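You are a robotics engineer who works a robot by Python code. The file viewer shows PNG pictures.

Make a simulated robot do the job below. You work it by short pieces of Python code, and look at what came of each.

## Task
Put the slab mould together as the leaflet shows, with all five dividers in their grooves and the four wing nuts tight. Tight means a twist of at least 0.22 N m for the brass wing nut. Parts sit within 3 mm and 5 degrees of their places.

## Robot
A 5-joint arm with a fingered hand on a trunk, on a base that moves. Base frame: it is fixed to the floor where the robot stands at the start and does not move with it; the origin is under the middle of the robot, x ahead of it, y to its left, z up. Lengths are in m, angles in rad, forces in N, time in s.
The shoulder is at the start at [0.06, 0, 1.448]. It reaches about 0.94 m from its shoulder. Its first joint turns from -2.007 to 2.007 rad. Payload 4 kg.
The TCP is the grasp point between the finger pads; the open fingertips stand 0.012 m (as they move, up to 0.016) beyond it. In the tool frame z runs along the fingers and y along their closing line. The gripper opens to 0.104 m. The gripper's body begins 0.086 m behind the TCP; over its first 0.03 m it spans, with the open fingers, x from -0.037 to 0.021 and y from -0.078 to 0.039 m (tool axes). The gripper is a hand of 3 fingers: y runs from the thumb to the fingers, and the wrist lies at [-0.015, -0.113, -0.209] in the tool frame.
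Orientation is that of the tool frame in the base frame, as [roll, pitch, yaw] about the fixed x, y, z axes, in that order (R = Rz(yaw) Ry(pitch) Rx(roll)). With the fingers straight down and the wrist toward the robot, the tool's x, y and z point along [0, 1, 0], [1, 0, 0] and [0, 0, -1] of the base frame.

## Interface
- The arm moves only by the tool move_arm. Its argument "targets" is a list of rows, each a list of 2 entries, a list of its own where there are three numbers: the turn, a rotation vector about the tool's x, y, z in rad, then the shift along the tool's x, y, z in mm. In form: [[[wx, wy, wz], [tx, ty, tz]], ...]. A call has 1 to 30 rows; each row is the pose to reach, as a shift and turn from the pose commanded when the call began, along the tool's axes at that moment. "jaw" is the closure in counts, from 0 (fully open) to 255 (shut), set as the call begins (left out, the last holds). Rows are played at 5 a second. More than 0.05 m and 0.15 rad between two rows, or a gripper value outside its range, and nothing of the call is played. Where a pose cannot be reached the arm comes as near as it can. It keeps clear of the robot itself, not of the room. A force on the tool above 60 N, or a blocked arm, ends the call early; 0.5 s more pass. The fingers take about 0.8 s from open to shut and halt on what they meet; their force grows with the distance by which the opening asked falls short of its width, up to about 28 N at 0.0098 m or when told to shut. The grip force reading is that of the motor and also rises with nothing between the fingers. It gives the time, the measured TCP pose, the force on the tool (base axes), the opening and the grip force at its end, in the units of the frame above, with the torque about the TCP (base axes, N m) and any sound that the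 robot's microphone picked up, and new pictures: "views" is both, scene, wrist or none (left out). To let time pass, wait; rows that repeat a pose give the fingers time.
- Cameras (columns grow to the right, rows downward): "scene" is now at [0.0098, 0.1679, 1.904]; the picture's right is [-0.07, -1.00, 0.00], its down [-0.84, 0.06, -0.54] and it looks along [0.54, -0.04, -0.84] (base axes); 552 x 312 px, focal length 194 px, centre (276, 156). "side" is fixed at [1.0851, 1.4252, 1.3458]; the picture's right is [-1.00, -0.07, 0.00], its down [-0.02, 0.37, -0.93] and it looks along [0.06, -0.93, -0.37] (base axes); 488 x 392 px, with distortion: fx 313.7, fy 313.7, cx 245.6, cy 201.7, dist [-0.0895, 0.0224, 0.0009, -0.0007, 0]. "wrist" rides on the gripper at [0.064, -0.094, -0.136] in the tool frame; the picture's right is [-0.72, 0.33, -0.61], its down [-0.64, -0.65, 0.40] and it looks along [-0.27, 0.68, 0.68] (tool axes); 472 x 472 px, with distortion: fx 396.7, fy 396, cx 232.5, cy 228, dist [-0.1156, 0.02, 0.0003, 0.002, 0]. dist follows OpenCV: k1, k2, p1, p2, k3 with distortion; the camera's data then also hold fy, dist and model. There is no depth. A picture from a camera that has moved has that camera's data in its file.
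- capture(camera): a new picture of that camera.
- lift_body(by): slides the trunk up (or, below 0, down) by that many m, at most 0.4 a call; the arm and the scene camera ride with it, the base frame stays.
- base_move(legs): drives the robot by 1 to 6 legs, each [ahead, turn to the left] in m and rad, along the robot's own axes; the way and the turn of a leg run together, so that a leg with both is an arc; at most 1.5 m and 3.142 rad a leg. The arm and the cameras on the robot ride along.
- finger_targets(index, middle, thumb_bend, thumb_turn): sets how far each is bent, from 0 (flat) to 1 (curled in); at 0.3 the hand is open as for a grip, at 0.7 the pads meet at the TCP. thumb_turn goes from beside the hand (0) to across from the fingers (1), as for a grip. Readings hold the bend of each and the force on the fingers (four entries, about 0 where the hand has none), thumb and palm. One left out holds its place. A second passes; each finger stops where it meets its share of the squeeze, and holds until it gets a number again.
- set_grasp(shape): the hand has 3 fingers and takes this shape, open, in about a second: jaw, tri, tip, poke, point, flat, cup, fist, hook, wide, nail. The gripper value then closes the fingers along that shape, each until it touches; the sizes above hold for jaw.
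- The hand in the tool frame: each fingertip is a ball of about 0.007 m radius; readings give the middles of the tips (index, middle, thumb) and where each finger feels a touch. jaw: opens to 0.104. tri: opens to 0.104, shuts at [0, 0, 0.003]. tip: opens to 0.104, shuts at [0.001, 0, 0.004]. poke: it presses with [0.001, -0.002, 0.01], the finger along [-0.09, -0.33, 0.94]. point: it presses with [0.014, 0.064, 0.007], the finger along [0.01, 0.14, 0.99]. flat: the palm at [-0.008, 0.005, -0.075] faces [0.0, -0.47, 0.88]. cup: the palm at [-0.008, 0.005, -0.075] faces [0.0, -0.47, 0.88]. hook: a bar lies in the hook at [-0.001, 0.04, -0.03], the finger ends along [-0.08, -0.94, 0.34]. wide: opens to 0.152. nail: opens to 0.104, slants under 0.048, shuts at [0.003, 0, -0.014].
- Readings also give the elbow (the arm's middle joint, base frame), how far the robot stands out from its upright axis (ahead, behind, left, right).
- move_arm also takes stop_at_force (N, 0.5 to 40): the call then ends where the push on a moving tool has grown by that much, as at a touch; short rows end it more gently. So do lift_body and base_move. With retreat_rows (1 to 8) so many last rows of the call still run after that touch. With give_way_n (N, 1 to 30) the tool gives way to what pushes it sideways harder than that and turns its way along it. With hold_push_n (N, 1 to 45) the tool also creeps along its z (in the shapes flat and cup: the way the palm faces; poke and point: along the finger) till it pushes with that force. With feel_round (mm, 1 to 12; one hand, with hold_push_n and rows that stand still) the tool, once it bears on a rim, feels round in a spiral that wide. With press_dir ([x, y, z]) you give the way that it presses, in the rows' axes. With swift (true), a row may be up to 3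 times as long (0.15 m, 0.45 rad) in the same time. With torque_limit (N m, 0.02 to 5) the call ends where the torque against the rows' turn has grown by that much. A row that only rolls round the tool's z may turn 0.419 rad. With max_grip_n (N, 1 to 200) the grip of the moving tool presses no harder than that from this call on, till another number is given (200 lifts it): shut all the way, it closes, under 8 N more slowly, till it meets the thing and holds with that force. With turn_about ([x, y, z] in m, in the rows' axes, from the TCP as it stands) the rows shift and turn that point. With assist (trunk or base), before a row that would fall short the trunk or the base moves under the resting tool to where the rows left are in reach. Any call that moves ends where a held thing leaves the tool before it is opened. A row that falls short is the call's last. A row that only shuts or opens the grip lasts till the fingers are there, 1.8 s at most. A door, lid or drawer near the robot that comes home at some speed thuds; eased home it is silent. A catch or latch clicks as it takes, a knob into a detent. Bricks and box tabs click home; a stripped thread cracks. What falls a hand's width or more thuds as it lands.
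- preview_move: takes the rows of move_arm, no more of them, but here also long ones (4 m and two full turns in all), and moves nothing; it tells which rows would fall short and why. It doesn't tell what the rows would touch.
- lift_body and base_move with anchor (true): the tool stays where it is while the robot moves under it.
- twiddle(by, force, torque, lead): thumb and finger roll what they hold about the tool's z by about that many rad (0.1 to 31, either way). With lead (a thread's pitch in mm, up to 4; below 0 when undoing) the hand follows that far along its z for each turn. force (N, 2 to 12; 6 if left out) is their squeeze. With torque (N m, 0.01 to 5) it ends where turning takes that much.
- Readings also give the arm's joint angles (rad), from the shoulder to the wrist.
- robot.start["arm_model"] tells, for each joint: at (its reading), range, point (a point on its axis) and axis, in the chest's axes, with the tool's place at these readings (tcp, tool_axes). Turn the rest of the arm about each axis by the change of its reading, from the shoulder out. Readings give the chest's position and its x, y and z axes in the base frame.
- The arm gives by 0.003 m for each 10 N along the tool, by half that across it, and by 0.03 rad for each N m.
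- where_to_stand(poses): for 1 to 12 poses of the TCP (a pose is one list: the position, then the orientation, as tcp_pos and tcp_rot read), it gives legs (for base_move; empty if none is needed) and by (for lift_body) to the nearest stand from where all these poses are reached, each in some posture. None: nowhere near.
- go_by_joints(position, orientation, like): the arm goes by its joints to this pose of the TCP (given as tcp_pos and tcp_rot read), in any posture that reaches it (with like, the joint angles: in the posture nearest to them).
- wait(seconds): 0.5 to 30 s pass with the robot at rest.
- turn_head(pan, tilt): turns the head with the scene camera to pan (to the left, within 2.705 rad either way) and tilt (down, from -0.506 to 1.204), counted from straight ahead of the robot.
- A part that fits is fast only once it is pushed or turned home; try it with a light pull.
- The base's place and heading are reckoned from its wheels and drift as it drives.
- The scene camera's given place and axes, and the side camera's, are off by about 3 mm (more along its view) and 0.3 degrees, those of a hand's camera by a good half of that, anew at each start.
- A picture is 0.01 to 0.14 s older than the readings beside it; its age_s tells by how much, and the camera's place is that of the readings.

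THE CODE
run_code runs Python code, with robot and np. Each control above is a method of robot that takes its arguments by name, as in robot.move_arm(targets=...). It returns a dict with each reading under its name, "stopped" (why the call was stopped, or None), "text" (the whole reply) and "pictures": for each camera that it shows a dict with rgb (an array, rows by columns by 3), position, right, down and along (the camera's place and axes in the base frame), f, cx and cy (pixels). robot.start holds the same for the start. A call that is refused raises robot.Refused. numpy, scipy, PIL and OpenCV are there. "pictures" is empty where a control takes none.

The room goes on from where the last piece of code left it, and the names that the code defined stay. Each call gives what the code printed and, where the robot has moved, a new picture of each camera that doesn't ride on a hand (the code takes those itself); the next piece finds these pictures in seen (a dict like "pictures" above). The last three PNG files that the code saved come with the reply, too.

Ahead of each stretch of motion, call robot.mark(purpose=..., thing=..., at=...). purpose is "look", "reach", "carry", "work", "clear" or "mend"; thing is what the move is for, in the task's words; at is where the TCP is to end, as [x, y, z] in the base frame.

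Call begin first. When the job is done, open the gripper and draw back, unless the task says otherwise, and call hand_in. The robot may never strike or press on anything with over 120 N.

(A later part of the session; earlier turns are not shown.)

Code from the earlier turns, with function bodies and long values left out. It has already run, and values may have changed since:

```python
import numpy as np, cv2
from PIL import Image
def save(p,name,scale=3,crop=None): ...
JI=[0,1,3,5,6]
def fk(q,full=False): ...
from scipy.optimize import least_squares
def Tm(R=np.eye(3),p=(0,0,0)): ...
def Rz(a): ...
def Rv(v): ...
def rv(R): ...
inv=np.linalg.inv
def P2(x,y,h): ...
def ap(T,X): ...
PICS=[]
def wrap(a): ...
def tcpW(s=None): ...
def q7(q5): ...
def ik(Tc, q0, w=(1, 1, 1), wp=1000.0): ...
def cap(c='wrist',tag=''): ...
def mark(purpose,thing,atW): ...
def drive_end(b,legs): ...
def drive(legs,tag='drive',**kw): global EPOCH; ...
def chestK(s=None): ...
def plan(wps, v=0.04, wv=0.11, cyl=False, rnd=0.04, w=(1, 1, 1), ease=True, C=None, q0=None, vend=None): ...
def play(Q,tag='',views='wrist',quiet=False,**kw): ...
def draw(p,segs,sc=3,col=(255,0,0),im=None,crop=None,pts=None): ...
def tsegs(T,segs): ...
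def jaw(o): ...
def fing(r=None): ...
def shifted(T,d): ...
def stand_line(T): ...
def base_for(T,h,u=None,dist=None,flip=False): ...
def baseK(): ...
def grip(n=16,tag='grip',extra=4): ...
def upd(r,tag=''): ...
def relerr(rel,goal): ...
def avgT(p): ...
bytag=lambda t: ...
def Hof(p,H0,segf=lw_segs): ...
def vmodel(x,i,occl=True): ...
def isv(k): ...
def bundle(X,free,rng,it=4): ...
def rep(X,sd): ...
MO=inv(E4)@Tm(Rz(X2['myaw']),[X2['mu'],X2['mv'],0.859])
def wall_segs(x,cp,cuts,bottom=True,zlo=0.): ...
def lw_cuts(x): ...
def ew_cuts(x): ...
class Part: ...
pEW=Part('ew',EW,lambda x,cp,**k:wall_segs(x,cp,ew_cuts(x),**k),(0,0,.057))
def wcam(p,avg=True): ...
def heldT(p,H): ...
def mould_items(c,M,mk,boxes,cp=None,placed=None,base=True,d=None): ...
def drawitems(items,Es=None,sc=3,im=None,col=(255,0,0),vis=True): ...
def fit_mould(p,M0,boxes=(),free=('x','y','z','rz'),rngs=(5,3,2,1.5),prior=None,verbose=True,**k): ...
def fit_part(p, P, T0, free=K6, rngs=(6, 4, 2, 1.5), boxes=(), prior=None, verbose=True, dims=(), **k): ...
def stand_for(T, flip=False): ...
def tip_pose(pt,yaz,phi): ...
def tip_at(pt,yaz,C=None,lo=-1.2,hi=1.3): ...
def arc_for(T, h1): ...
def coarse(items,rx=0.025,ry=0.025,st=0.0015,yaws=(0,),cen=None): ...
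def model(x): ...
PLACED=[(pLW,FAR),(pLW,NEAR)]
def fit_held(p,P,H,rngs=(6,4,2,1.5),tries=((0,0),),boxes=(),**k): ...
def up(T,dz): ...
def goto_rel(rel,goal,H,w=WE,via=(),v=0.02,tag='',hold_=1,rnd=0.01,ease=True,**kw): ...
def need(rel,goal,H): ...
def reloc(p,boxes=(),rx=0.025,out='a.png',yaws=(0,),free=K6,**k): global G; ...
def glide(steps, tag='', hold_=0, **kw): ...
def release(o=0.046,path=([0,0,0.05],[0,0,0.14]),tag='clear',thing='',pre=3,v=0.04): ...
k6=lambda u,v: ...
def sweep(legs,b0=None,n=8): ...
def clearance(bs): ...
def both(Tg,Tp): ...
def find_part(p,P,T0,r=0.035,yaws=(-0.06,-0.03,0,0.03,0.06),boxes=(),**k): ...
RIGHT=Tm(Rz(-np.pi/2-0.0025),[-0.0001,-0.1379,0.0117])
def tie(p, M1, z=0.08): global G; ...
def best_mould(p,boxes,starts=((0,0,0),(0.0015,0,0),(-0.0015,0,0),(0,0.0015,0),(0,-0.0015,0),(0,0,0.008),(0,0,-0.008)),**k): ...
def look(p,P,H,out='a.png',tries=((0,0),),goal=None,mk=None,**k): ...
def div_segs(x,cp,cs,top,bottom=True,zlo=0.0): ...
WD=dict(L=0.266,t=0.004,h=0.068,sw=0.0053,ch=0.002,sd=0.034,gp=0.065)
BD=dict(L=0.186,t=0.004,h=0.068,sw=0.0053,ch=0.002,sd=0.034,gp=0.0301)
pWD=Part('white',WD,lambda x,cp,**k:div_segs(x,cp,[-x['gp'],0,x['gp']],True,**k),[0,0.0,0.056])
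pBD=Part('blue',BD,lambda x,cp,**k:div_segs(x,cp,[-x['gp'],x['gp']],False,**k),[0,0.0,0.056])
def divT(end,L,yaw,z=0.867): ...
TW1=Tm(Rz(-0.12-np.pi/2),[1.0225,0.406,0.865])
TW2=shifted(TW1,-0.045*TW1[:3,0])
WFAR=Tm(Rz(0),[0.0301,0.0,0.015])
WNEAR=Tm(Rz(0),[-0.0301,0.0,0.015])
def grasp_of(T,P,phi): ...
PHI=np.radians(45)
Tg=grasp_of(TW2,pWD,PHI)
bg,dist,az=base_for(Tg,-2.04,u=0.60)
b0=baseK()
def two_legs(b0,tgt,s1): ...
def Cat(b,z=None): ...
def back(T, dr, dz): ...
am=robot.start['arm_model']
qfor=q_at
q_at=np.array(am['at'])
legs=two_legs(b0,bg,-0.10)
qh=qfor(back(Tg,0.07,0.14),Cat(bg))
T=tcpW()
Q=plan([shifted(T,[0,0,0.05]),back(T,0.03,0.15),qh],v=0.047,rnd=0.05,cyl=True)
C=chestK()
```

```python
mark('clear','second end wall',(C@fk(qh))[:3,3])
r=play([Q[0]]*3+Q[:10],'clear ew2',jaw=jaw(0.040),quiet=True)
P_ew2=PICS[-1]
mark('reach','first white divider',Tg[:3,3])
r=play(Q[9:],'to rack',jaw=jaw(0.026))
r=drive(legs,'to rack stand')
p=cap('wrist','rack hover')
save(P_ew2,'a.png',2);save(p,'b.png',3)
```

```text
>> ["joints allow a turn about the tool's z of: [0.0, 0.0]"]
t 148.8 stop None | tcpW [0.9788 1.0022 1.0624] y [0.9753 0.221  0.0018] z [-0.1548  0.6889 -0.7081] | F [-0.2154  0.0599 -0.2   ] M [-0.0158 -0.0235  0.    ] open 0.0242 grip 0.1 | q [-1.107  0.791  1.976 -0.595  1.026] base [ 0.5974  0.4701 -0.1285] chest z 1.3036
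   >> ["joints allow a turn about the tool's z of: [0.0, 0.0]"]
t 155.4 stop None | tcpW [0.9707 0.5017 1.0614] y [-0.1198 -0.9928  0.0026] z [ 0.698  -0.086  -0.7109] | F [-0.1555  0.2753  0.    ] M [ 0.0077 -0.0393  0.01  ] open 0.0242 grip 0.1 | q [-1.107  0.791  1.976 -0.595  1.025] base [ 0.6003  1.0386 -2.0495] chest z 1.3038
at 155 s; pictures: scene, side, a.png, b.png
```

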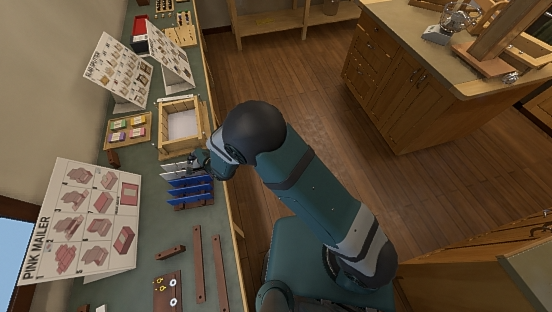

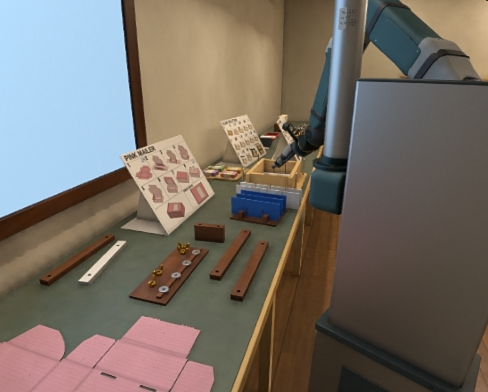

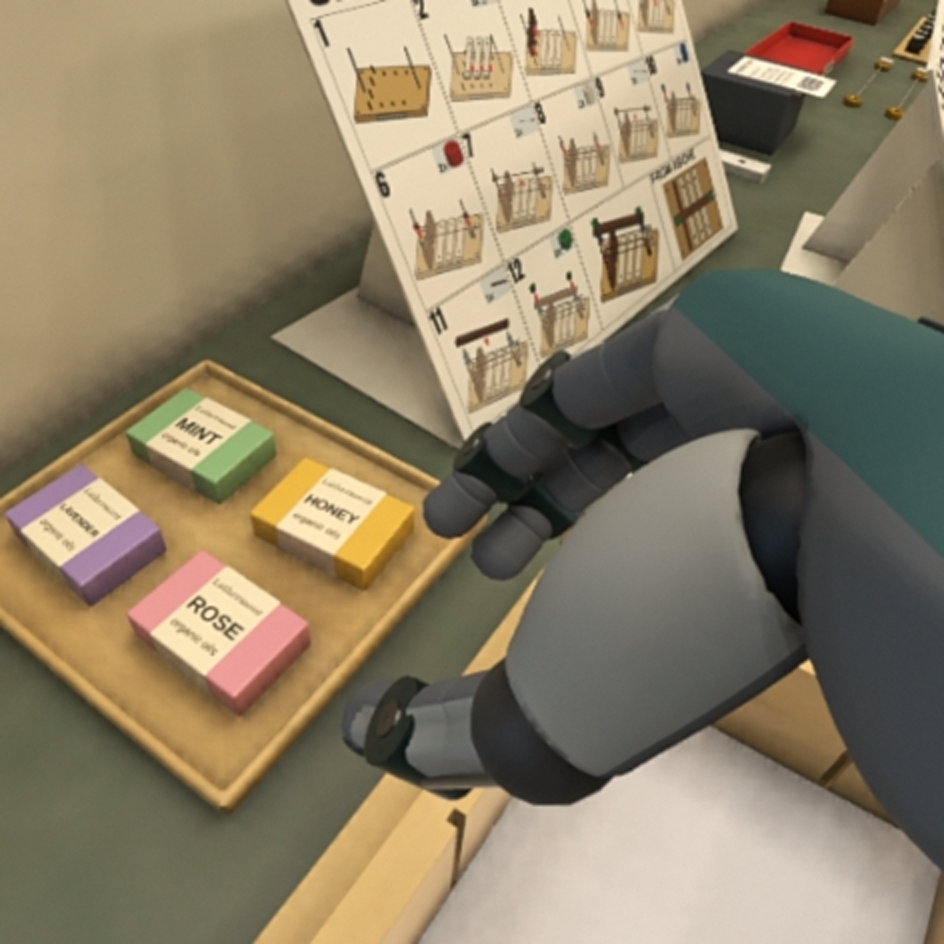

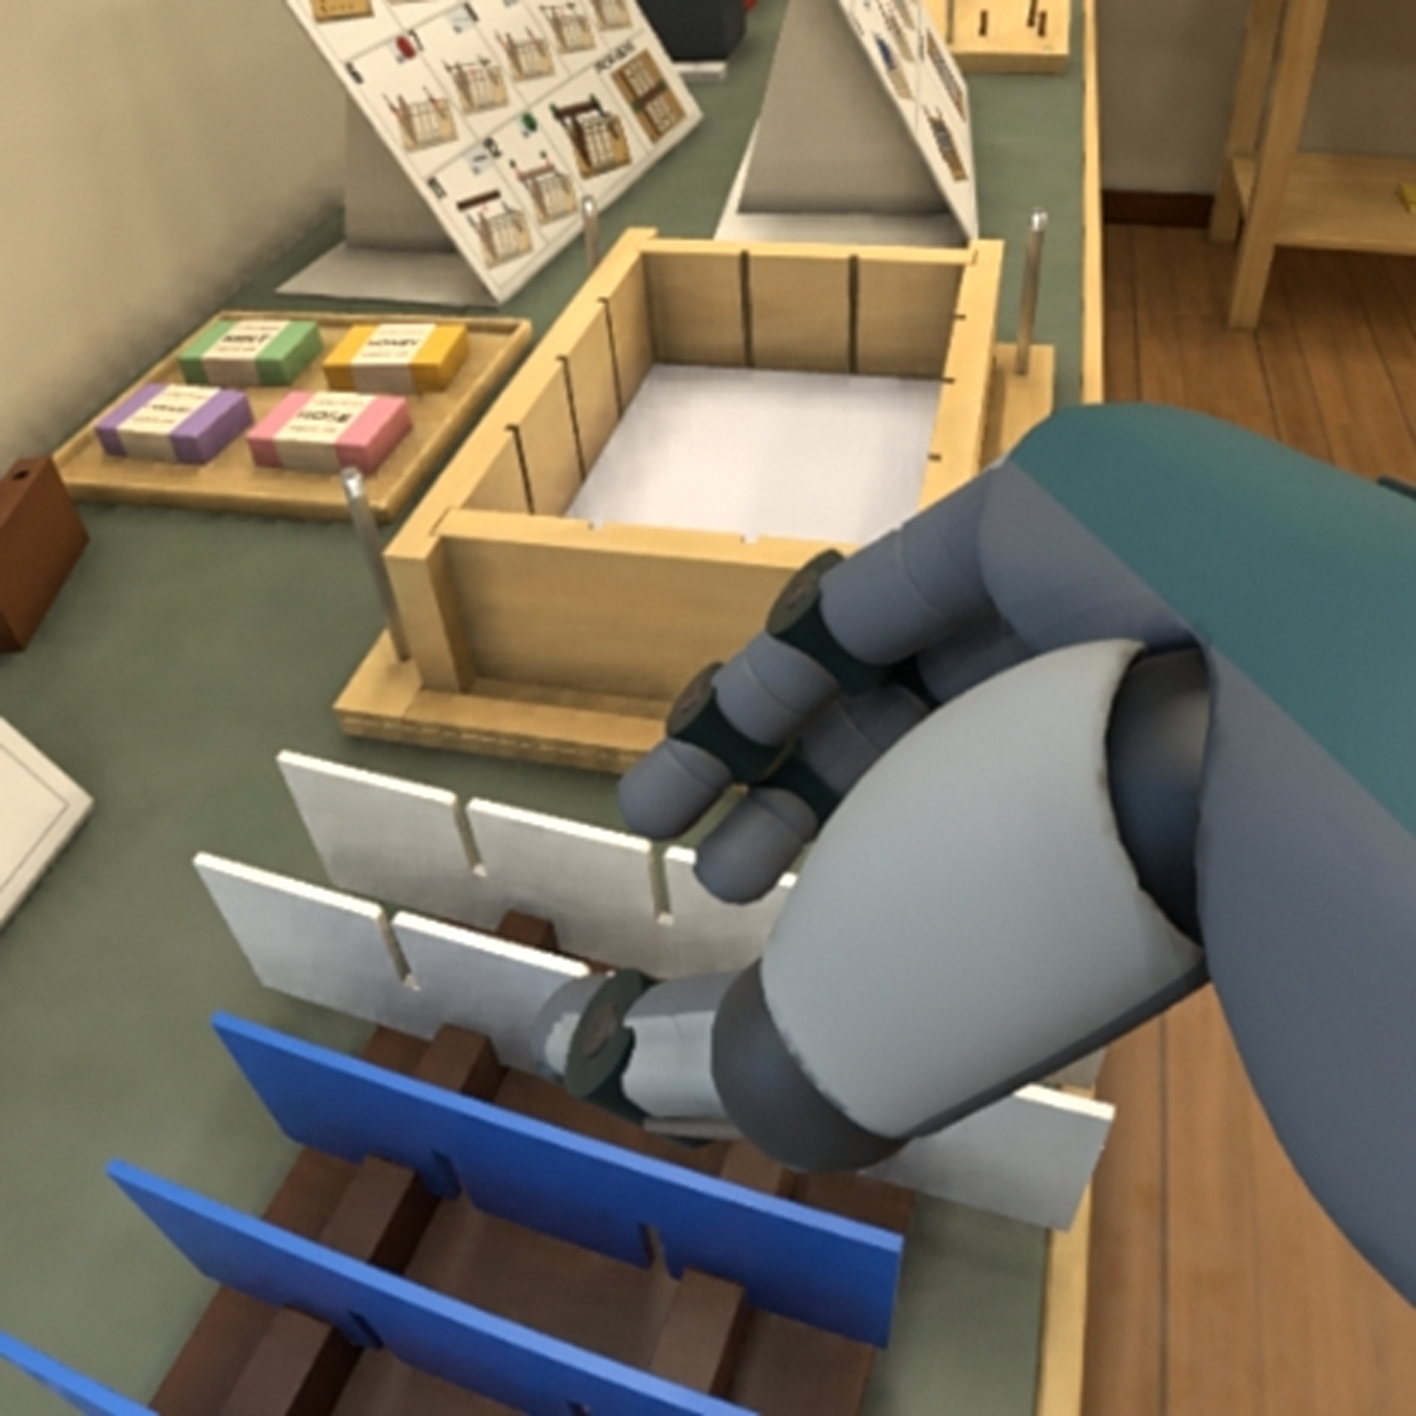

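```python
P_k1=p
d=reloc(p,rx=0.03,yaws=(-0.03,-0.015,0,0.015,0.03))
M1,it2,Es2=best_mould(p,[]);tie(p,M1)
im=drawitems(it2,Es2)
Ts={}
order=[('b3',pBD,Tm(Rz(-0.12-np.pi/2),[1.0417,0.584,0.865])),('b2',pBD,Tm(Rz(-0.12-np.pi/2),[1.036,0.539,0.865])),('b1',pBD,Tm(Rz(-0.12-np.pi/2),[1.031,0.494,0.865])),('w2',pWD,TW2),('w1',pWD,TW1)]
bx=[]
for nm,P,T0 in order:
    T1,it,Es=find_part(p,P,T0,r=0.012,yaws=(-0.02,0,0.02),boxes=bx);Ts[nm]=T1;bx.append(P.box(T1));im=drawitems(it,Es,im=im,col=(0,160,0))
Image.fromarray(im).save('a.png')
```

```text
n [157, 118, 28, 51, 79] median |res| 0.18 px x=-0.0007(0.0001) y=0.0016(0.0003) z=0.0023(0.0002) rx=-0.0064(0.0006) ry=0.0008(0.0011) rz=-0.0046(0.0009)
drift [-0.0126 -0.0168  0.0023] [-0.0064  0.0009 -0.0196]
mould: n [157, 118, 25, 51, 79] score 310 med 0.17 moved [ 0.     -0.0008  0.0022] [-0.007   0.0014 -0.0006]
n [25] median |res| 0.09 px x=0.0016(0.0006) y=-0.0138(0.0033) z=0.0001(0.0015) rz=0.0226(0.0075)
found [1.0359 0.5884 0.8651] -1.6882222348411373 score 23 25
n [139] median |res| 0.06 px x=-0.0004(0.0003) y=-0.0005(0.0009) z=-0.0005(0.0012) rz=0.0022(0.0007)
found [1.0376 0.5414 0.8645] -1.6885707265322114 score 118 139
n [126] median |res| 0.16 px x=0.0011(0.0003) y=0.0009(0.0001) z=-0.0032(0.0007) rz=0.0029(0.0009)
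found [1.0277 0.4948 0.8618] -1.6878981180561914 score 112 126
n [87] median |res| 0.16 px x=0.0002(0.0005) y=0.0015(0.0008) z=-0.0012(0.0009) rz=0.0038(0.0009)
found [1.0294 0.4483 0.8638] -1.6869898299966999 score 62 87
n [85] median |res| 0.23 px x=-0.0067(0.0008) y=-0.0044(0.0006) z=0.0046(0.0008) rz=-0.0124(0.0027)
found [1.0188 0.407  0.8696] -1.683187608767929 score 47 85
at 155 s; pictures: a.png
```

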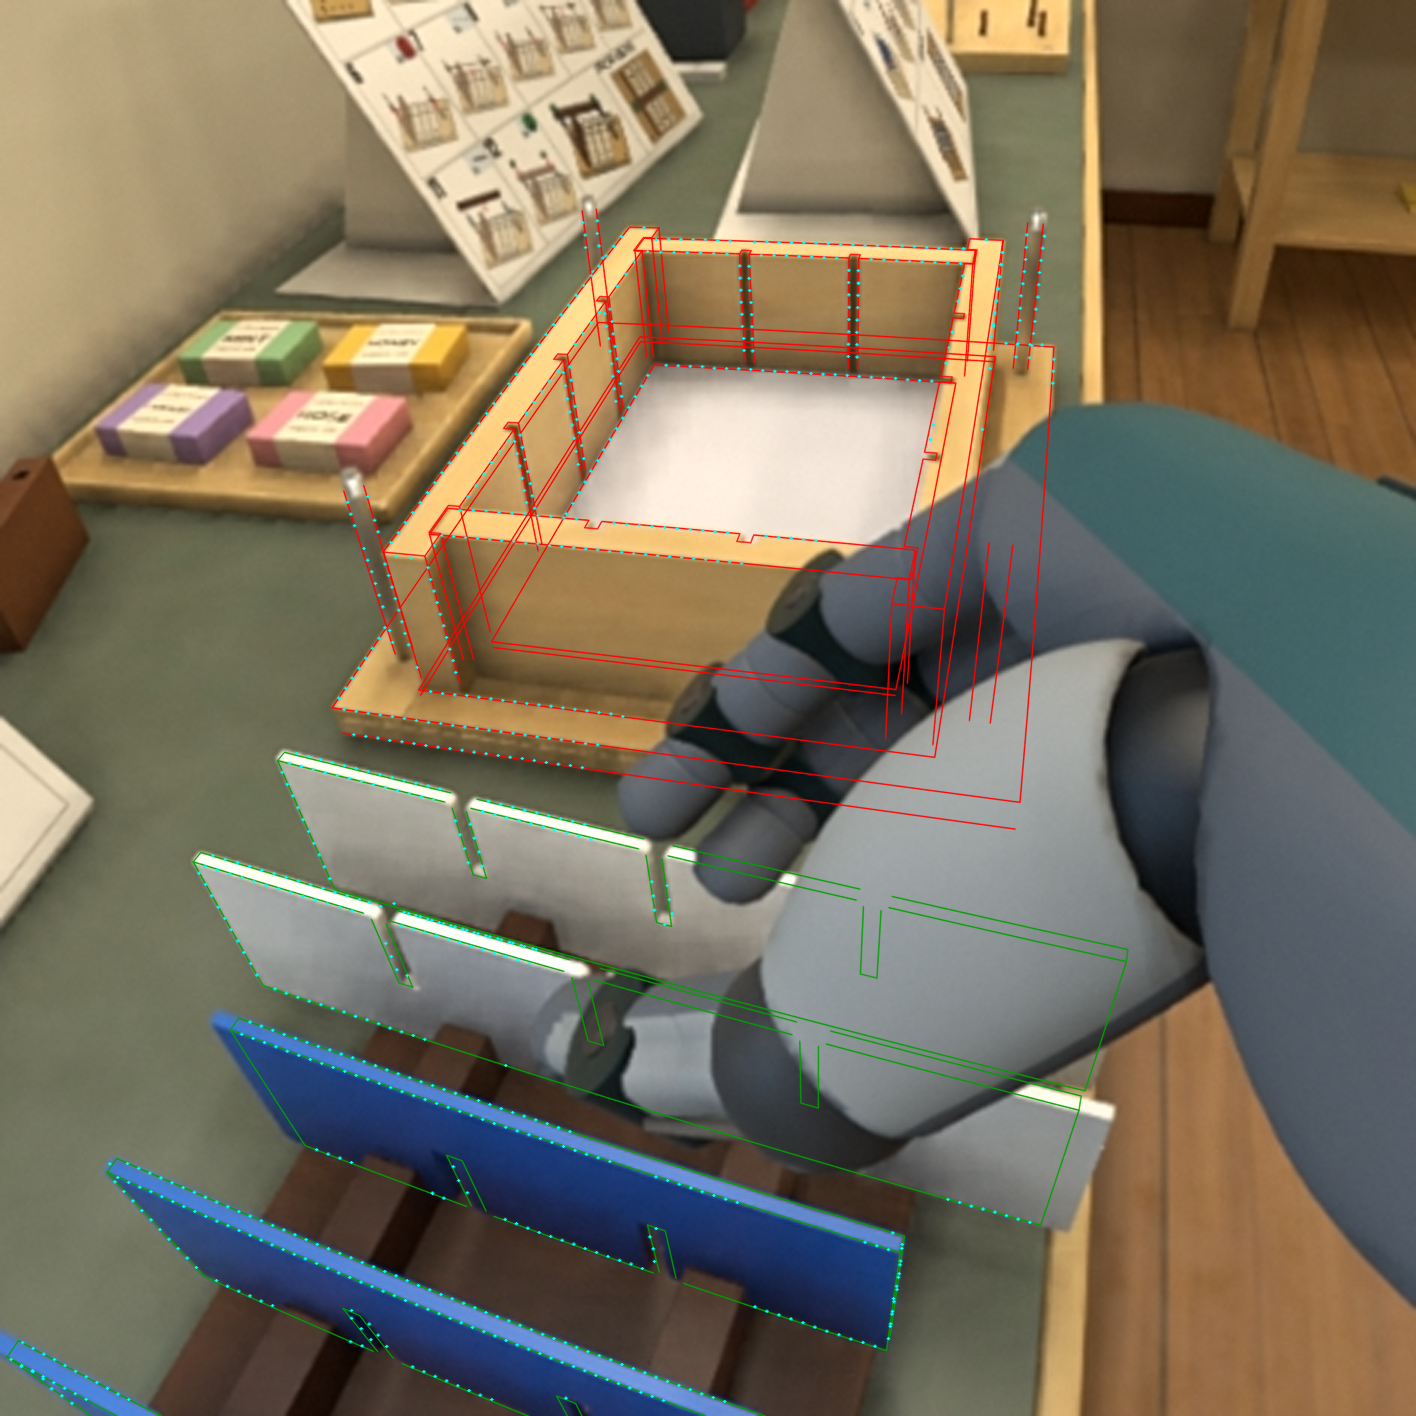

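```python
cw=wcam(p);cpos=cw['position']
def rescale(T,P,s):
    X=ap(T,[0,0,P.d['h']]);X2=cpos+(X-cpos)*s;return shifted(T,X2-X)
im=None;bx=[];R_={}
for nm,P,sh_ in (('b1',pBD,0.003),('w2',pWD,-0.004),('w1',pWD,0.001)):
    T0=rescale(Ts[nm],P,0.972 if nm!='w1' else 0.995);T0=shifted(T0,sh_*T0[:3,1])
    T1,it,Es,x,sc=fit_part(p,P,T0,free=('x','y','z','rz'),dims=('h',),rngs=(5,3,2),boxes=bx)
    P2_=Part('',dict(P.d,h=x['h']),P.segf,P.piv)
    T1,it,Es,x,sc=fit_part(p,P2_,T1,free=('x','y','z','rz','rx','ry'),dims=('h','t','gp','sd','sw'),rngs=(2,1.5),prior={'rx':(0,.003),'ry':(0,.01),'sw':(0.005,0.001),'sd':(0.034,0.003)},boxes=bx)
    print(nm,T1[:3,3],rv(Rz(0.12+np.pi/2)@T1[:3,:3]),sc,len(Es[0]));R_[nm]=T1;bx.append(P.box(T1));im=drawitems(it,Es,im=im,col=(0,160,0))
Image.fromarray(im[700:]).save('a.png')
```

```text
n [144] median |res| 0.07 px x=-0.0008(0.0002) y=-0.0005(0.0001) z=0.0052(0.0006) rz=-0.0003(0.0008) h=0.0647(0.0003)
n [146] median |res| 0.06 px x=-0.0001(0.0003) y=0.0000(0.0001) z=-0.0001(0.0009) rz=-0.0002(0.0013) rx=-0.0001(0.0027) ry=-0.0021(0.0060) h=0.0650(0.0011) t=0.0040(0.0001) gp=0.0300(0.0002) sd=0.0333(0.0010) sw=0.0055(0.0003)
b1 [1.0278 0.4987 0.8746] [-0.0001 -0.0021  0.0025] 137 146
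n [108] median |res| 0.14 px x=-0.0004(0.0002) y=-0.0002(0.0001) z=0.0030(0.0004) rz=-0.0010(0.0006) h=0.0652(0.0003)
n [110] median |res| 0.05 px x=0.0002(0.0003) y=0.0000(0.0002) z=-0.0003(0.0008) rz=0.0005(0.0015) rx=0.0007(0.0027) ry=-0.0024(0.0068) h=0.0653(0.0009) t=0.0044(0.0001) gp=0.0649(0.0004) sd=0.0349(0.0010) sw=0.0051(0.0004)
w2 [1.0226 0.4536 0.8742] [ 0.0007 -0.0024  0.0033] 104 110
Traceback (most recent call last):
  File "code52", line 64, in fit_part
    x,Es=fit(mod,dict(P.d,**{a:0. for a in K6}),list(free)+list(dims),prior,rngs=rngs,step=4,verbose=verbose)
         ~~~^^^^^^^^^^^^^^^^^^^^^^^^^^^^^^^^^^^^^^^^^^^^^^^^^^^^^^^^^^^^^^^^^^^^^^^^^^^^^^^^^^^^^^^^^^^^^^^^^
  File "code12", line 66, in fit
    r=least_squares(f,[x[k] for k in free],loss=loss,x_scale=1e-3,diff_step=None,max_nfev=25);x.update(zip(free,r.x))
  File "code12", line 59, in f
    y=dict(x);y.update(zip(free,z));r=[edge_res(p,s,E) for (p,s,m),E in zip(model(y),Es)]
                                       ~~~~~~~~^^^^^^^
  File "code12", line 51, in edge_res
    A=np.array([s[0] for s in segs],float)[E[:,0].astype(int)];B=np.array([s[1] for s in segs],float)[E[:,0].astype(int)]
      ~~~~~~~~~~~~~~~~~~~~~~~~~~~~~~~~~~~~^^^^^^^^^^^^^^^^^^^^
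IndexError: index 19 is out of bounds for axis 0 with size 18
at 155 s; pictures: none, as the robot has not moved
```

```python
def div_segs(x,cp,cs,top,bottom=True,zlo=0.0):
    a,b,h=x['L']/2,x['t']/2,x['h'];w_=x['sw']/2;ch=x['ch'];sd=x['sd'];S=[];sx=1 if cp[0]>0 else -1
    def e(y0,z0,y1,z1,both=False):
        for s in ((sx,-sx) if both else (sx,)): S.append(([s*b,y0,z0],[s*b,y1,z1]))
    cuts=[-a]+[v for c in cs for v in (c-w_-ch,c+w_+ch)]+[a];pieces=[(cuts[i],cuts[i+1]) for i in range(0,len(cuts),2)]
    for y0,y1 in (pieces if top else [(-a,a)]): e(y0,h,y1,h,True)
    if bottom:
        for y0,y1 in ([(-a,a)] if top else pieces): e(y0,0,y1,0)
    for s in(-1,1):
        e(s*a,zlo,s*a,h,s*cp[1]>0.14);S.append(([-b,s*a,h],[b,s*a,h]))
    for c in cs:
        for s in(-1,1):
            if top: e(c+s*w_,h-sd,c+s*w_,h-ch)
            else: e(c+s*w_,max(ch,zlo),c+s*w_,sd)
    return S
WD.update(h=0.065,sd=0.0335,sw=0.0053,t=0.0042);BD.update(h=0.065,sd=0.0335,sw=0.0053,gp=0.030)
pWD.piv=np.array([0,-0.0115,0.053]);pBD.piv=np.array([0,0,0.055])
im=None;bx=[];Ts={}
for nm,P,k_ in (('b3',pBD,3),('b2',pBD,2),('b1',pBD,1),('w2',pWD,0),('w1',pWD,-1)):
    T0=shifted(R_['w2'],-0.0453*k_*R_['w2'][:3,0])
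    T1,it,Es,x,sc=fit_part(p,P,T0,free=('x','y','z','rz'),rngs=(4,2,1.5),prior={'z':(0,0.0005)},boxes=bx,verbose=False)
    print(nm,T1[:3,3],rv(Rz(np.pi/2)@T1[:3,:3]),sc,len(Es[0]));Ts[nm]=T1;bx.append(P.box(T1));im=drawitems(it,Es,im=im,col=(0,160,0))
Image.fromarray(im[700:]).save('a.png')
pt=ap(Ts['w2'],pWD.piv);yaz=np.arctan2(Ts['w2'][1,0],Ts['w2'][0,0]);Tg,phi=tip_at(pt,yaz);print(Tg,np.degrees(phi))
```

```text
b3 [1.0167 0.591  0.8738] [ 0.0006 -0.0024 -0.1184] 13 13
b2 [1.0333 0.5433 0.8739] [ 0.0006 -0.0024 -0.1177] 134 140
b1 [1.0277 0.4986 0.8745] [ 0.0006 -0.0024 -0.1172] 129 137
w2 [1.0227 0.4537 0.8745] [ 0.0006 -0.0024 -0.1171] 102 106
w1 [1.0177 0.4086 0.8744] [ 0.0006 -0.0024 -0.1165] 68 69
[[ 0.7025 -0.1168  0.702   1.0091]
 [-0.0826 -0.9932 -0.0826  0.4554]
 [ 0.7068  0.     -0.7074  0.9296]
 [ 0.      0.      0.      1.    ]] 44.9770390526844
at 155 s; pictures: a.png
```

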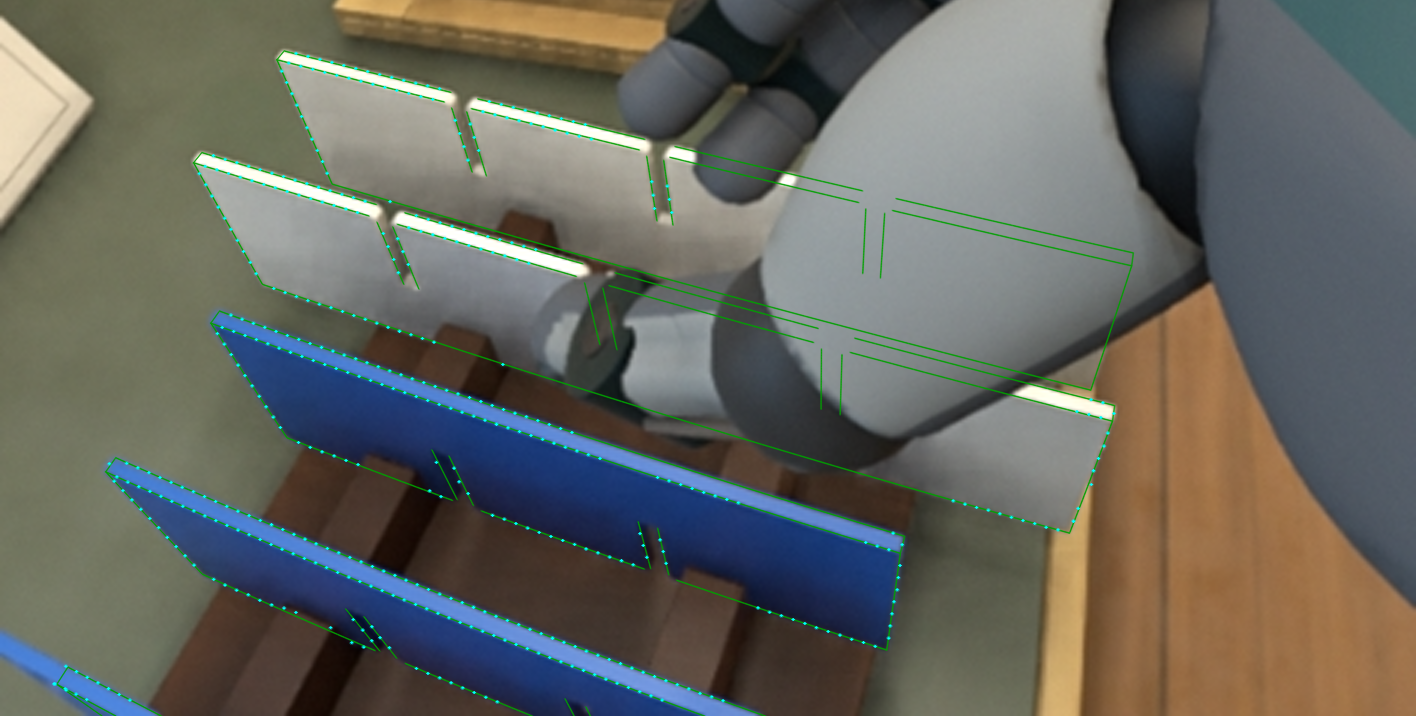

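```python
Ts['b3']=shifted(Ts['b2'],Ts['b2'][:3,3]-Ts['b1'][:3,3])
mark('reach','first white divider',Tg[:3,3])
Q=plan([shifted(Tg,[0,0,0.06]),shifted(Tg,[0,0,0.035])],v=0.035,rnd=0.03)
r=play(Q+[Q[-1]],'w2 approach');p=PICS[-1]
bx=[pBD.box(Ts[k]) for k in('b1','b2')]
T1,it,Es,x,sc=fit_part(p,pWD,Ts['w2'],free=('x','y','z','rz'),rngs=(5,3,2,1.5),prior={'z':(0,0.002)},boxes=bx)
print(T1[:3,3],rv(Rz(np.pi/2)@T1[:3,:3]),sc,len(Es[0]));Image.fromarray(drawitems(it,Es)).save('a.png');fing()
```

```text
t 157.3 stop None | tcpW [1.0087 0.4553 0.9654] y [-0.1184 -0.993   0.0004] z [ 0.7025 -0.0841 -0.7067] | F [-0.531   0.0899  0.    ] M [ 0.0119 -0.0077  0.03  ] open 0.0242 grip 0.2 | q [-1.091  1.136  1.593 -0.559  1.03 ] base [ 0.5944  1.0458 -2.0293] chest z 1.3038
   >> ["joints allow a turn about the tool's z of: [0.0, 0.0]"]
n [214] median |res| 0.09 px x=-0.0008(0.0001) y=-0.0003(0.0001) z=0.0004(0.0002) rz=-0.0012(0.0003)
[1.0225 0.4545 0.8748] [ 0.0006 -0.0024 -0.1183] 196 214
bend [0.6, 0.61, 0.61, 1.0] ff [0.1, 0.0, 0.0, 0.0, 0.1, 0.1] tips [[0.0061, 0.0203, 0.0046], [-0.0111, 0.0183, 0.0028], [0.0002, -0.0213, 0.0029]] touch None
at 157 s; pictures: scene, side, a.png
```

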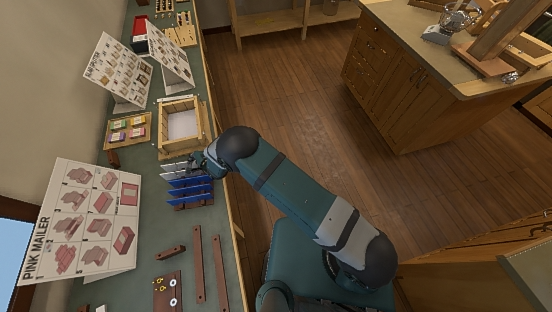

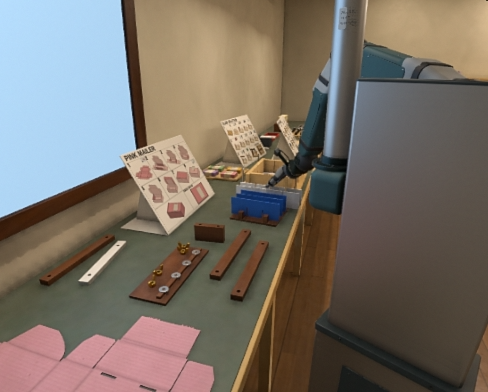

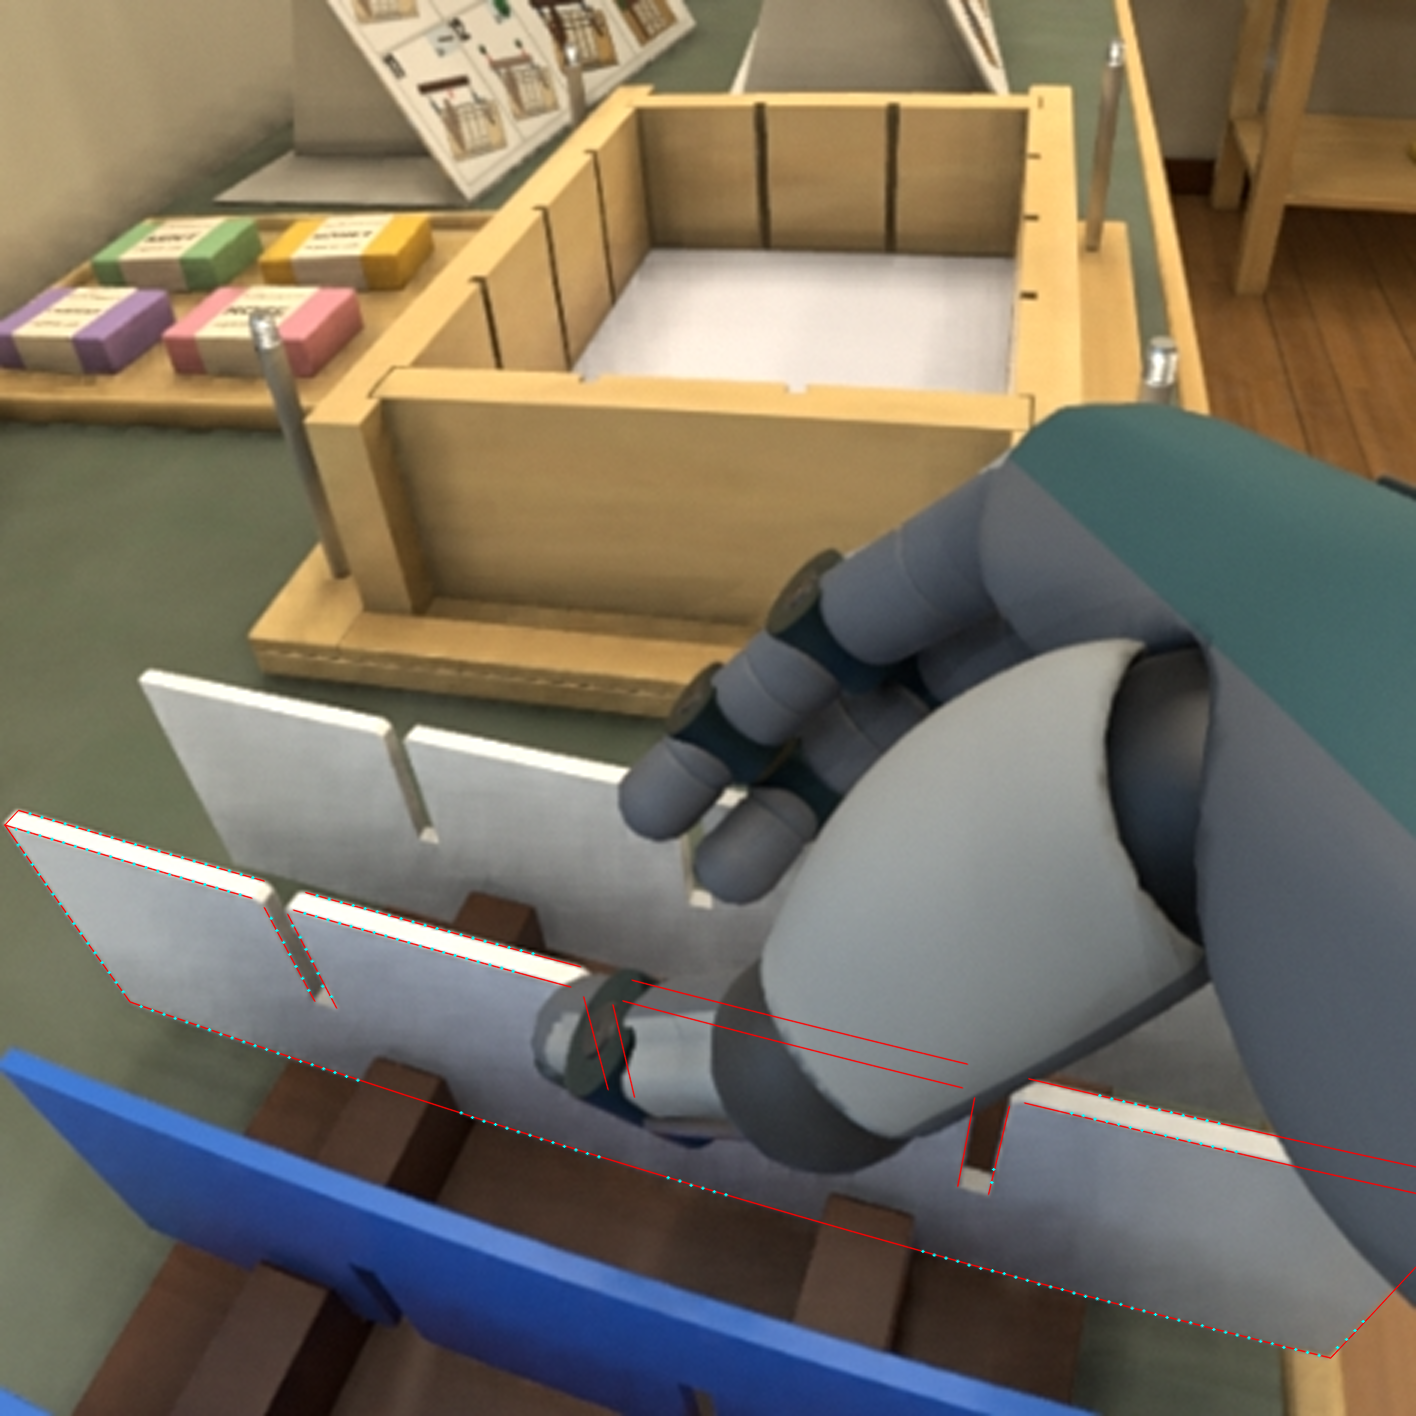

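```python
Ts['w2']=T1
def grasp_now(T,P,dy=0.0005):
    pt=ap(T,P.piv)+dy*T[:3,0];return tip_at(pt,np.arctan2(T[1,0],T[0,0]))
Tg,phi=grasp_now(T1,pWD);print(np.degrees(phi))
Q=plan([Tg],v=0.006,ease=False)
r=play(Q,'w2 down',stop_at_force=6,views=None)
r=grip(14,'w2 grip');p=cap('wrist','w2 gripped')
H_W=inv(heldT(p,np.eye(4)))@T1
H_W,it,Es=fit_held(p,pWD,H_W,boxes=bx);print(H_W,heldT(p,H_W));Image.fromarray(drawitems(it,Es)).save('a.png')
```

```text
45.066529509432144
t 159.2 stop None | tcpW [1.0068 0.4564 0.9305] y [-0.1178 -0.993   0.0018] z [ 0.7025 -0.0847 -0.7067] | F [1.2183 2.4116 3.6   ] M [-0.1426  0.092  -0.01  ] open 0.0239 grip 0.0 | q [-1.089  1.227  1.532 -0.59   1.025] base [ 0.5944  1.0458 -2.0273] chest z 1.304
   >> ['touch: [-, [-0.0134, 0.0517, -0.0253], -]', "joints allow a turn about the tool's z of: [0.0, 0.0]"]
   >> ['mean force: [0.23, 0.5, 1.23]', 'touch: [[0.0062, 0.0005, 0.0049], [-0.0119, 0.0008, 0.0037], [0.0013, -0.0029, 0.003]]', "joints allow a turn about the tool's z of: [0.0, 0.0]"]
bend [0.69, 0.7, 0.7, 1.0] ff [7.5, 2.7, 0.1, 0.0, 9.9, 0.0] tips [[0.0056, 0.0046, 0.0052], [-0.0111, 0.007, 0.0038], [-0.0003, -0.0084, 0.0028]] touch [[0.0062, 0.0005, 0.0049], [-0.0119, 0.0008, 0.0037], [0.0013, -0.0029, 0.003]]
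t 160.5 stop None | tcpW [1.0086 0.4568 0.9298] y [-0.1177 -0.993  -0.0032] z [ 0.7022 -0.0809 -0.7074] | F [-0.1955 -0.0422  0.    ] M [-0.028   0.0349 -0.01  ] open 0.0003 grip 13.8 | q [-1.091  1.23   1.527 -0.585  1.03 ] base [ 0.5944  1.0458 -2.0293] chest z 1.3038
held: score 115 of 123 turn in hand [-0.0029 -0.0284  0.0022] grip point [ 0.0013 -0.0077 -0.0138]
[[ 0.0254  0.7049  0.7088 -0.0281]
 [ 0.9994 -0.0024 -0.0334 -0.0059]
 [-0.0216  0.7093 -0.7047  0.0317]
 [ 0.      0.      0.      1.    ]] [[-0.1158  0.9933  0.0058  1.012 ]
 [-0.9928 -0.1159  0.0303  0.4623]
 [ 0.0308 -0.0022  0.9995  0.8867]
 [ 0.      0.      0.      1.    ]]
at 160 s; pictures: scene, side, a.png
```

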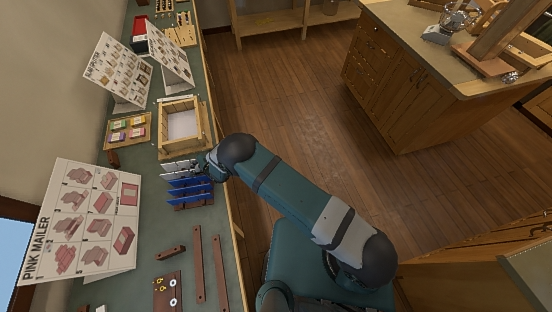

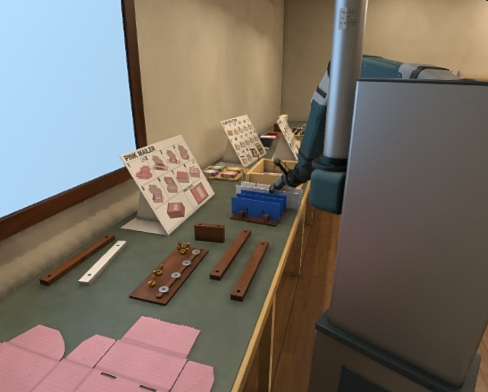

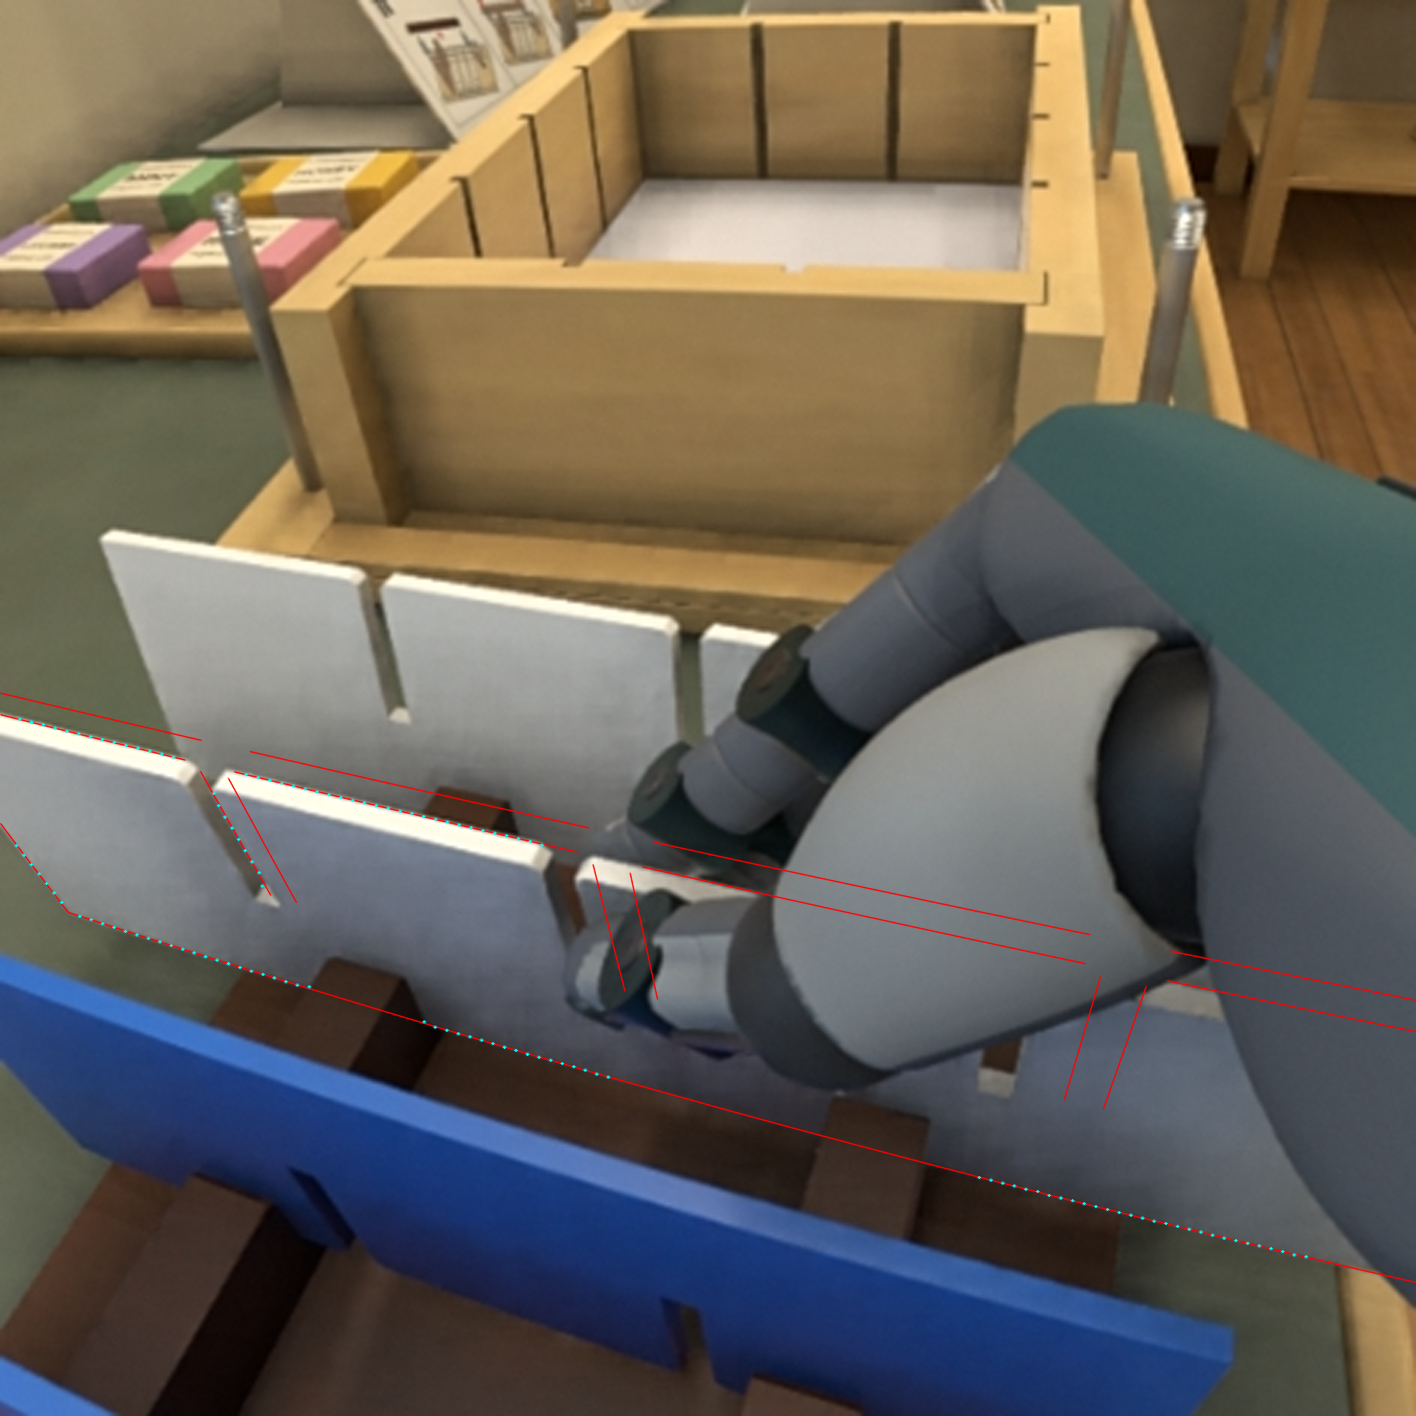

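```python
def fit_held(p,P,H,rngs=(4,2.5,1.5),tries=((0,0),),boxes=(),pri=0.002,**k):
    T0=heldT(p,np.eye(4));best=None;Tp=Tm(p=P.piv)
    for t_ in tries:
        t_=tuple(t_)+(0,)*(6-len(t_));a,y,l,dx,dy,dz=t_
        res=fit_part(p,P,T0@H@Tp@Tm(Rv([a,l,y]),[dx,dy,dz])@inv(Tp),rngs=rngs,verbose=False,boxes=boxes,prior={'x':(-dx,pri/2),'y':(-dy,pri),'z':(-dz,pri)},**k)
        if best is None or res[4]>best[4]: best=res
    H2=inv(T0)@best[0];print('held: score',best[4],'of',len(best[2][0]),'turn in hand',rv(H[:3,:3].T@H2[:3,:3]),'grip point',ap(H2,P.piv));return H2,best[1],best[2]
TR=((0,0),(0.04,0),(-0.04,0),(0,0.04),(0,-0.04),(0,0,0.04),(0,0,-0.04),(0,0,0,0.0015),(0,0,0,-0.0015))
H0=inv(heldT(p,np.eye(4)))@T1
H_W,it,Es=fit_held(p,pWD,H0,boxes=bx,tries=TR);print(H_W,heldT(p,H_W))
im=drawitems(it,Es);im=draw(wcam(p),tsegs(T1,pWD.segs(ap(inv(T1),wcam(p)['position']))),im=im,col=(0,200,0))
T2,it2,Es2,x,sc=fit_part(p,pWD,Ts['w1'],free=('x','y','z','rz'),rngs=(5,3,2,1.5),prior={'z':(0,0.001)},boxes=bx+[pWD.box(T1)]);print(T2[:3,3],Ts['w1'][:3,3],sc)
Image.fromarray(drawitems(it2,Es2,im=im,col=(0,0,255))[400:]).save('a.png')
```

```text
held: score 110 of 121 turn in hand [0.0053 0.0137 0.0064] grip point [0.0004 0.0002 0.0019]
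[[-0.0013  0.7107  0.7034 -0.0287]
 [ 0.9999 -0.0067  0.0087 -0.0004]
 [ 0.0111  0.7034 -0.7108  0.0477]
 [ 0.      0.      0.      1.    ]] [[-0.1116  0.9937 -0.0073  1.0222]
 [-0.9937 -0.1117 -0.0105  0.4555]
 [-0.0113  0.0061  0.9999  0.875 ]
 [ 0.      0.      0.      1.    ]]
n [108] median |res| 0.32 px x=0.0043(0.0004) y=0.0002(0.0003) z=0.0000(0.0003) rz=0.0026(0.0016)
[1.0174 0.4043 0.8745] [1.0177 0.4086 0.8744] 48
at 160 s; pictures: a.png
```

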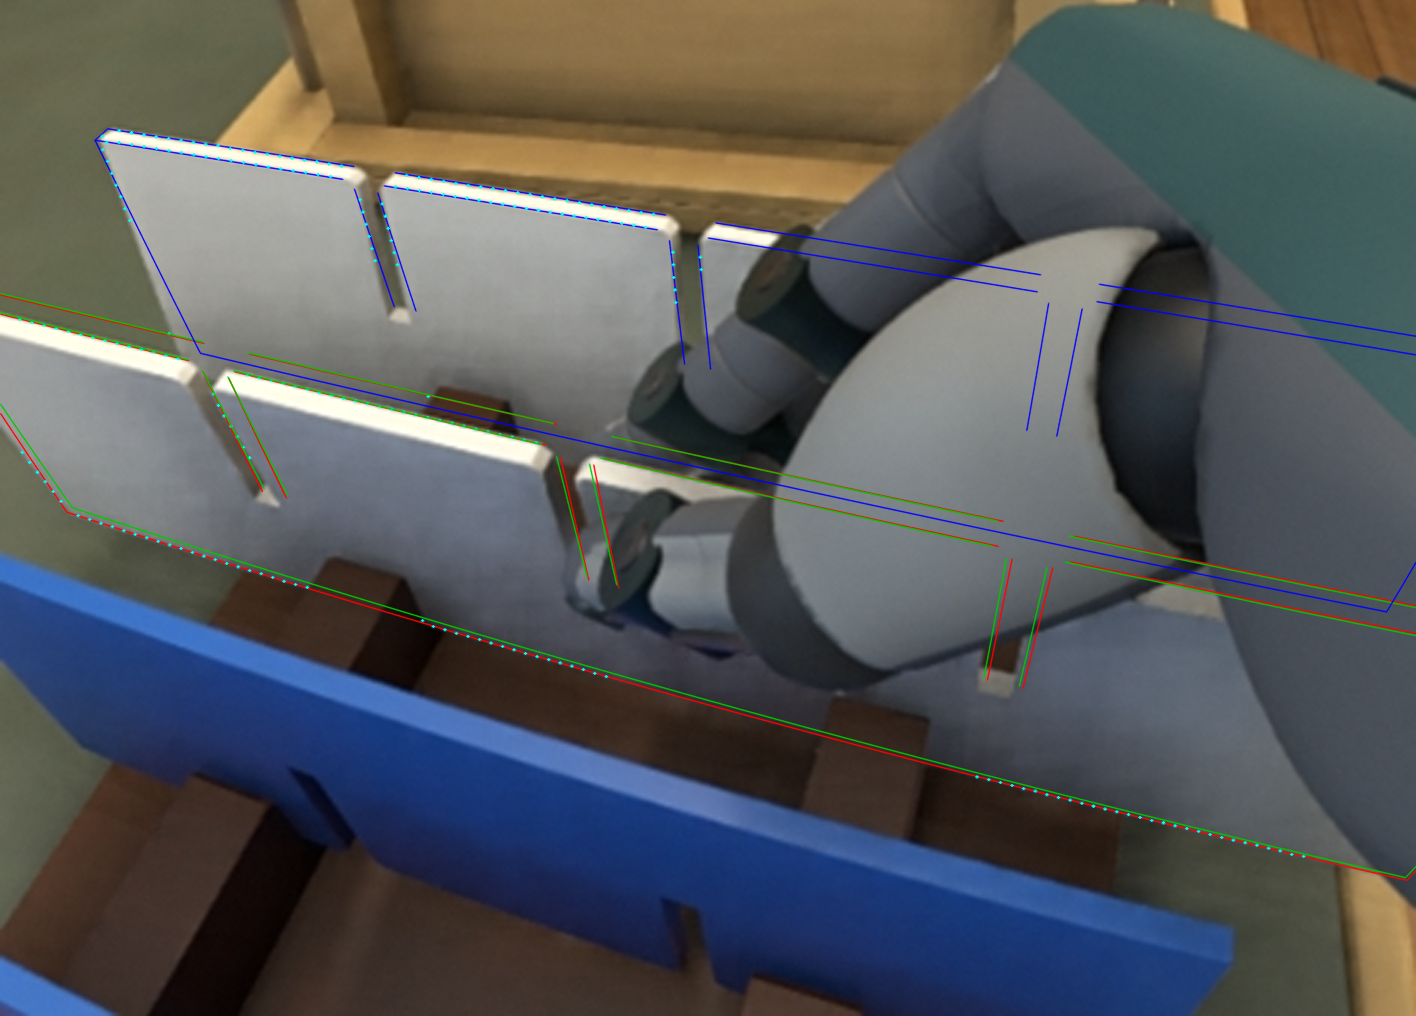

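```python
TRD=[(0,0,l,dx) for l in(-0.09,-0.045,0,0.045,0.09) for dx in(-0.003,-0.0015,0,0.0015)]
H_W,it,Es=fit_held(p,pWD,H0,boxes=bx,tries=TRD,pri=0.004);print(H_W,heldT(p,H_W))
im=drawitems(it,Es)
T2,it2,Es2,x,sc=fit_part(p,pWD,Ts['w1']@Tm(Rv([0,0.05,0])),free=('x','y','z','rz','ry'),rngs=(5,3,2,1.5),prior={'z':(0,0.001)},boxes=bx+[pWD.box(heldT(p,H_W))]);print(T2,Ts['w1'][:3,3],sc)
Image.fromarray(drawitems(it2,Es2,im=im,col=(0,0,255))[400:]).save('a.png')
```

```text
held: score 169 of 171 turn in hand [-0.0003 -0.0435  0.0035] grip point [ 0.0006 -0.0019  0.0047]
[[ 0.037   0.7067  0.7065 -0.0287]
 [ 0.9988 -0.0038 -0.0485  0.0006]
 [-0.0314  0.7074 -0.7062  0.0503]
 [ 0.      0.      0.      1.    ]] [[-0.1145  0.9934  0.0049  1.0239]
 [-0.9924 -0.1146  0.0456  0.4544]
 [ 0.0459  0.0003  0.9989  0.8731]
 [ 0.      0.      0.      1.    ]]
n [124] median |res| 0.07 px x=0.0010(0.0003) y=-0.0000(0.0002) z=-0.0004(0.0003) rz=0.0006(0.0014) ry=0.0592(0.0051)
[[-0.1149  0.9933 -0.0131  1.0179]
 [-0.9876 -0.1156 -0.1059  0.4107]
 [-0.1067  0.0008  0.9943  0.8742]
 [ 0.      0.      0.      1.    ]] [1.0177 0.4086 0.8744] 122
at 160 s; pictures: a.png
```

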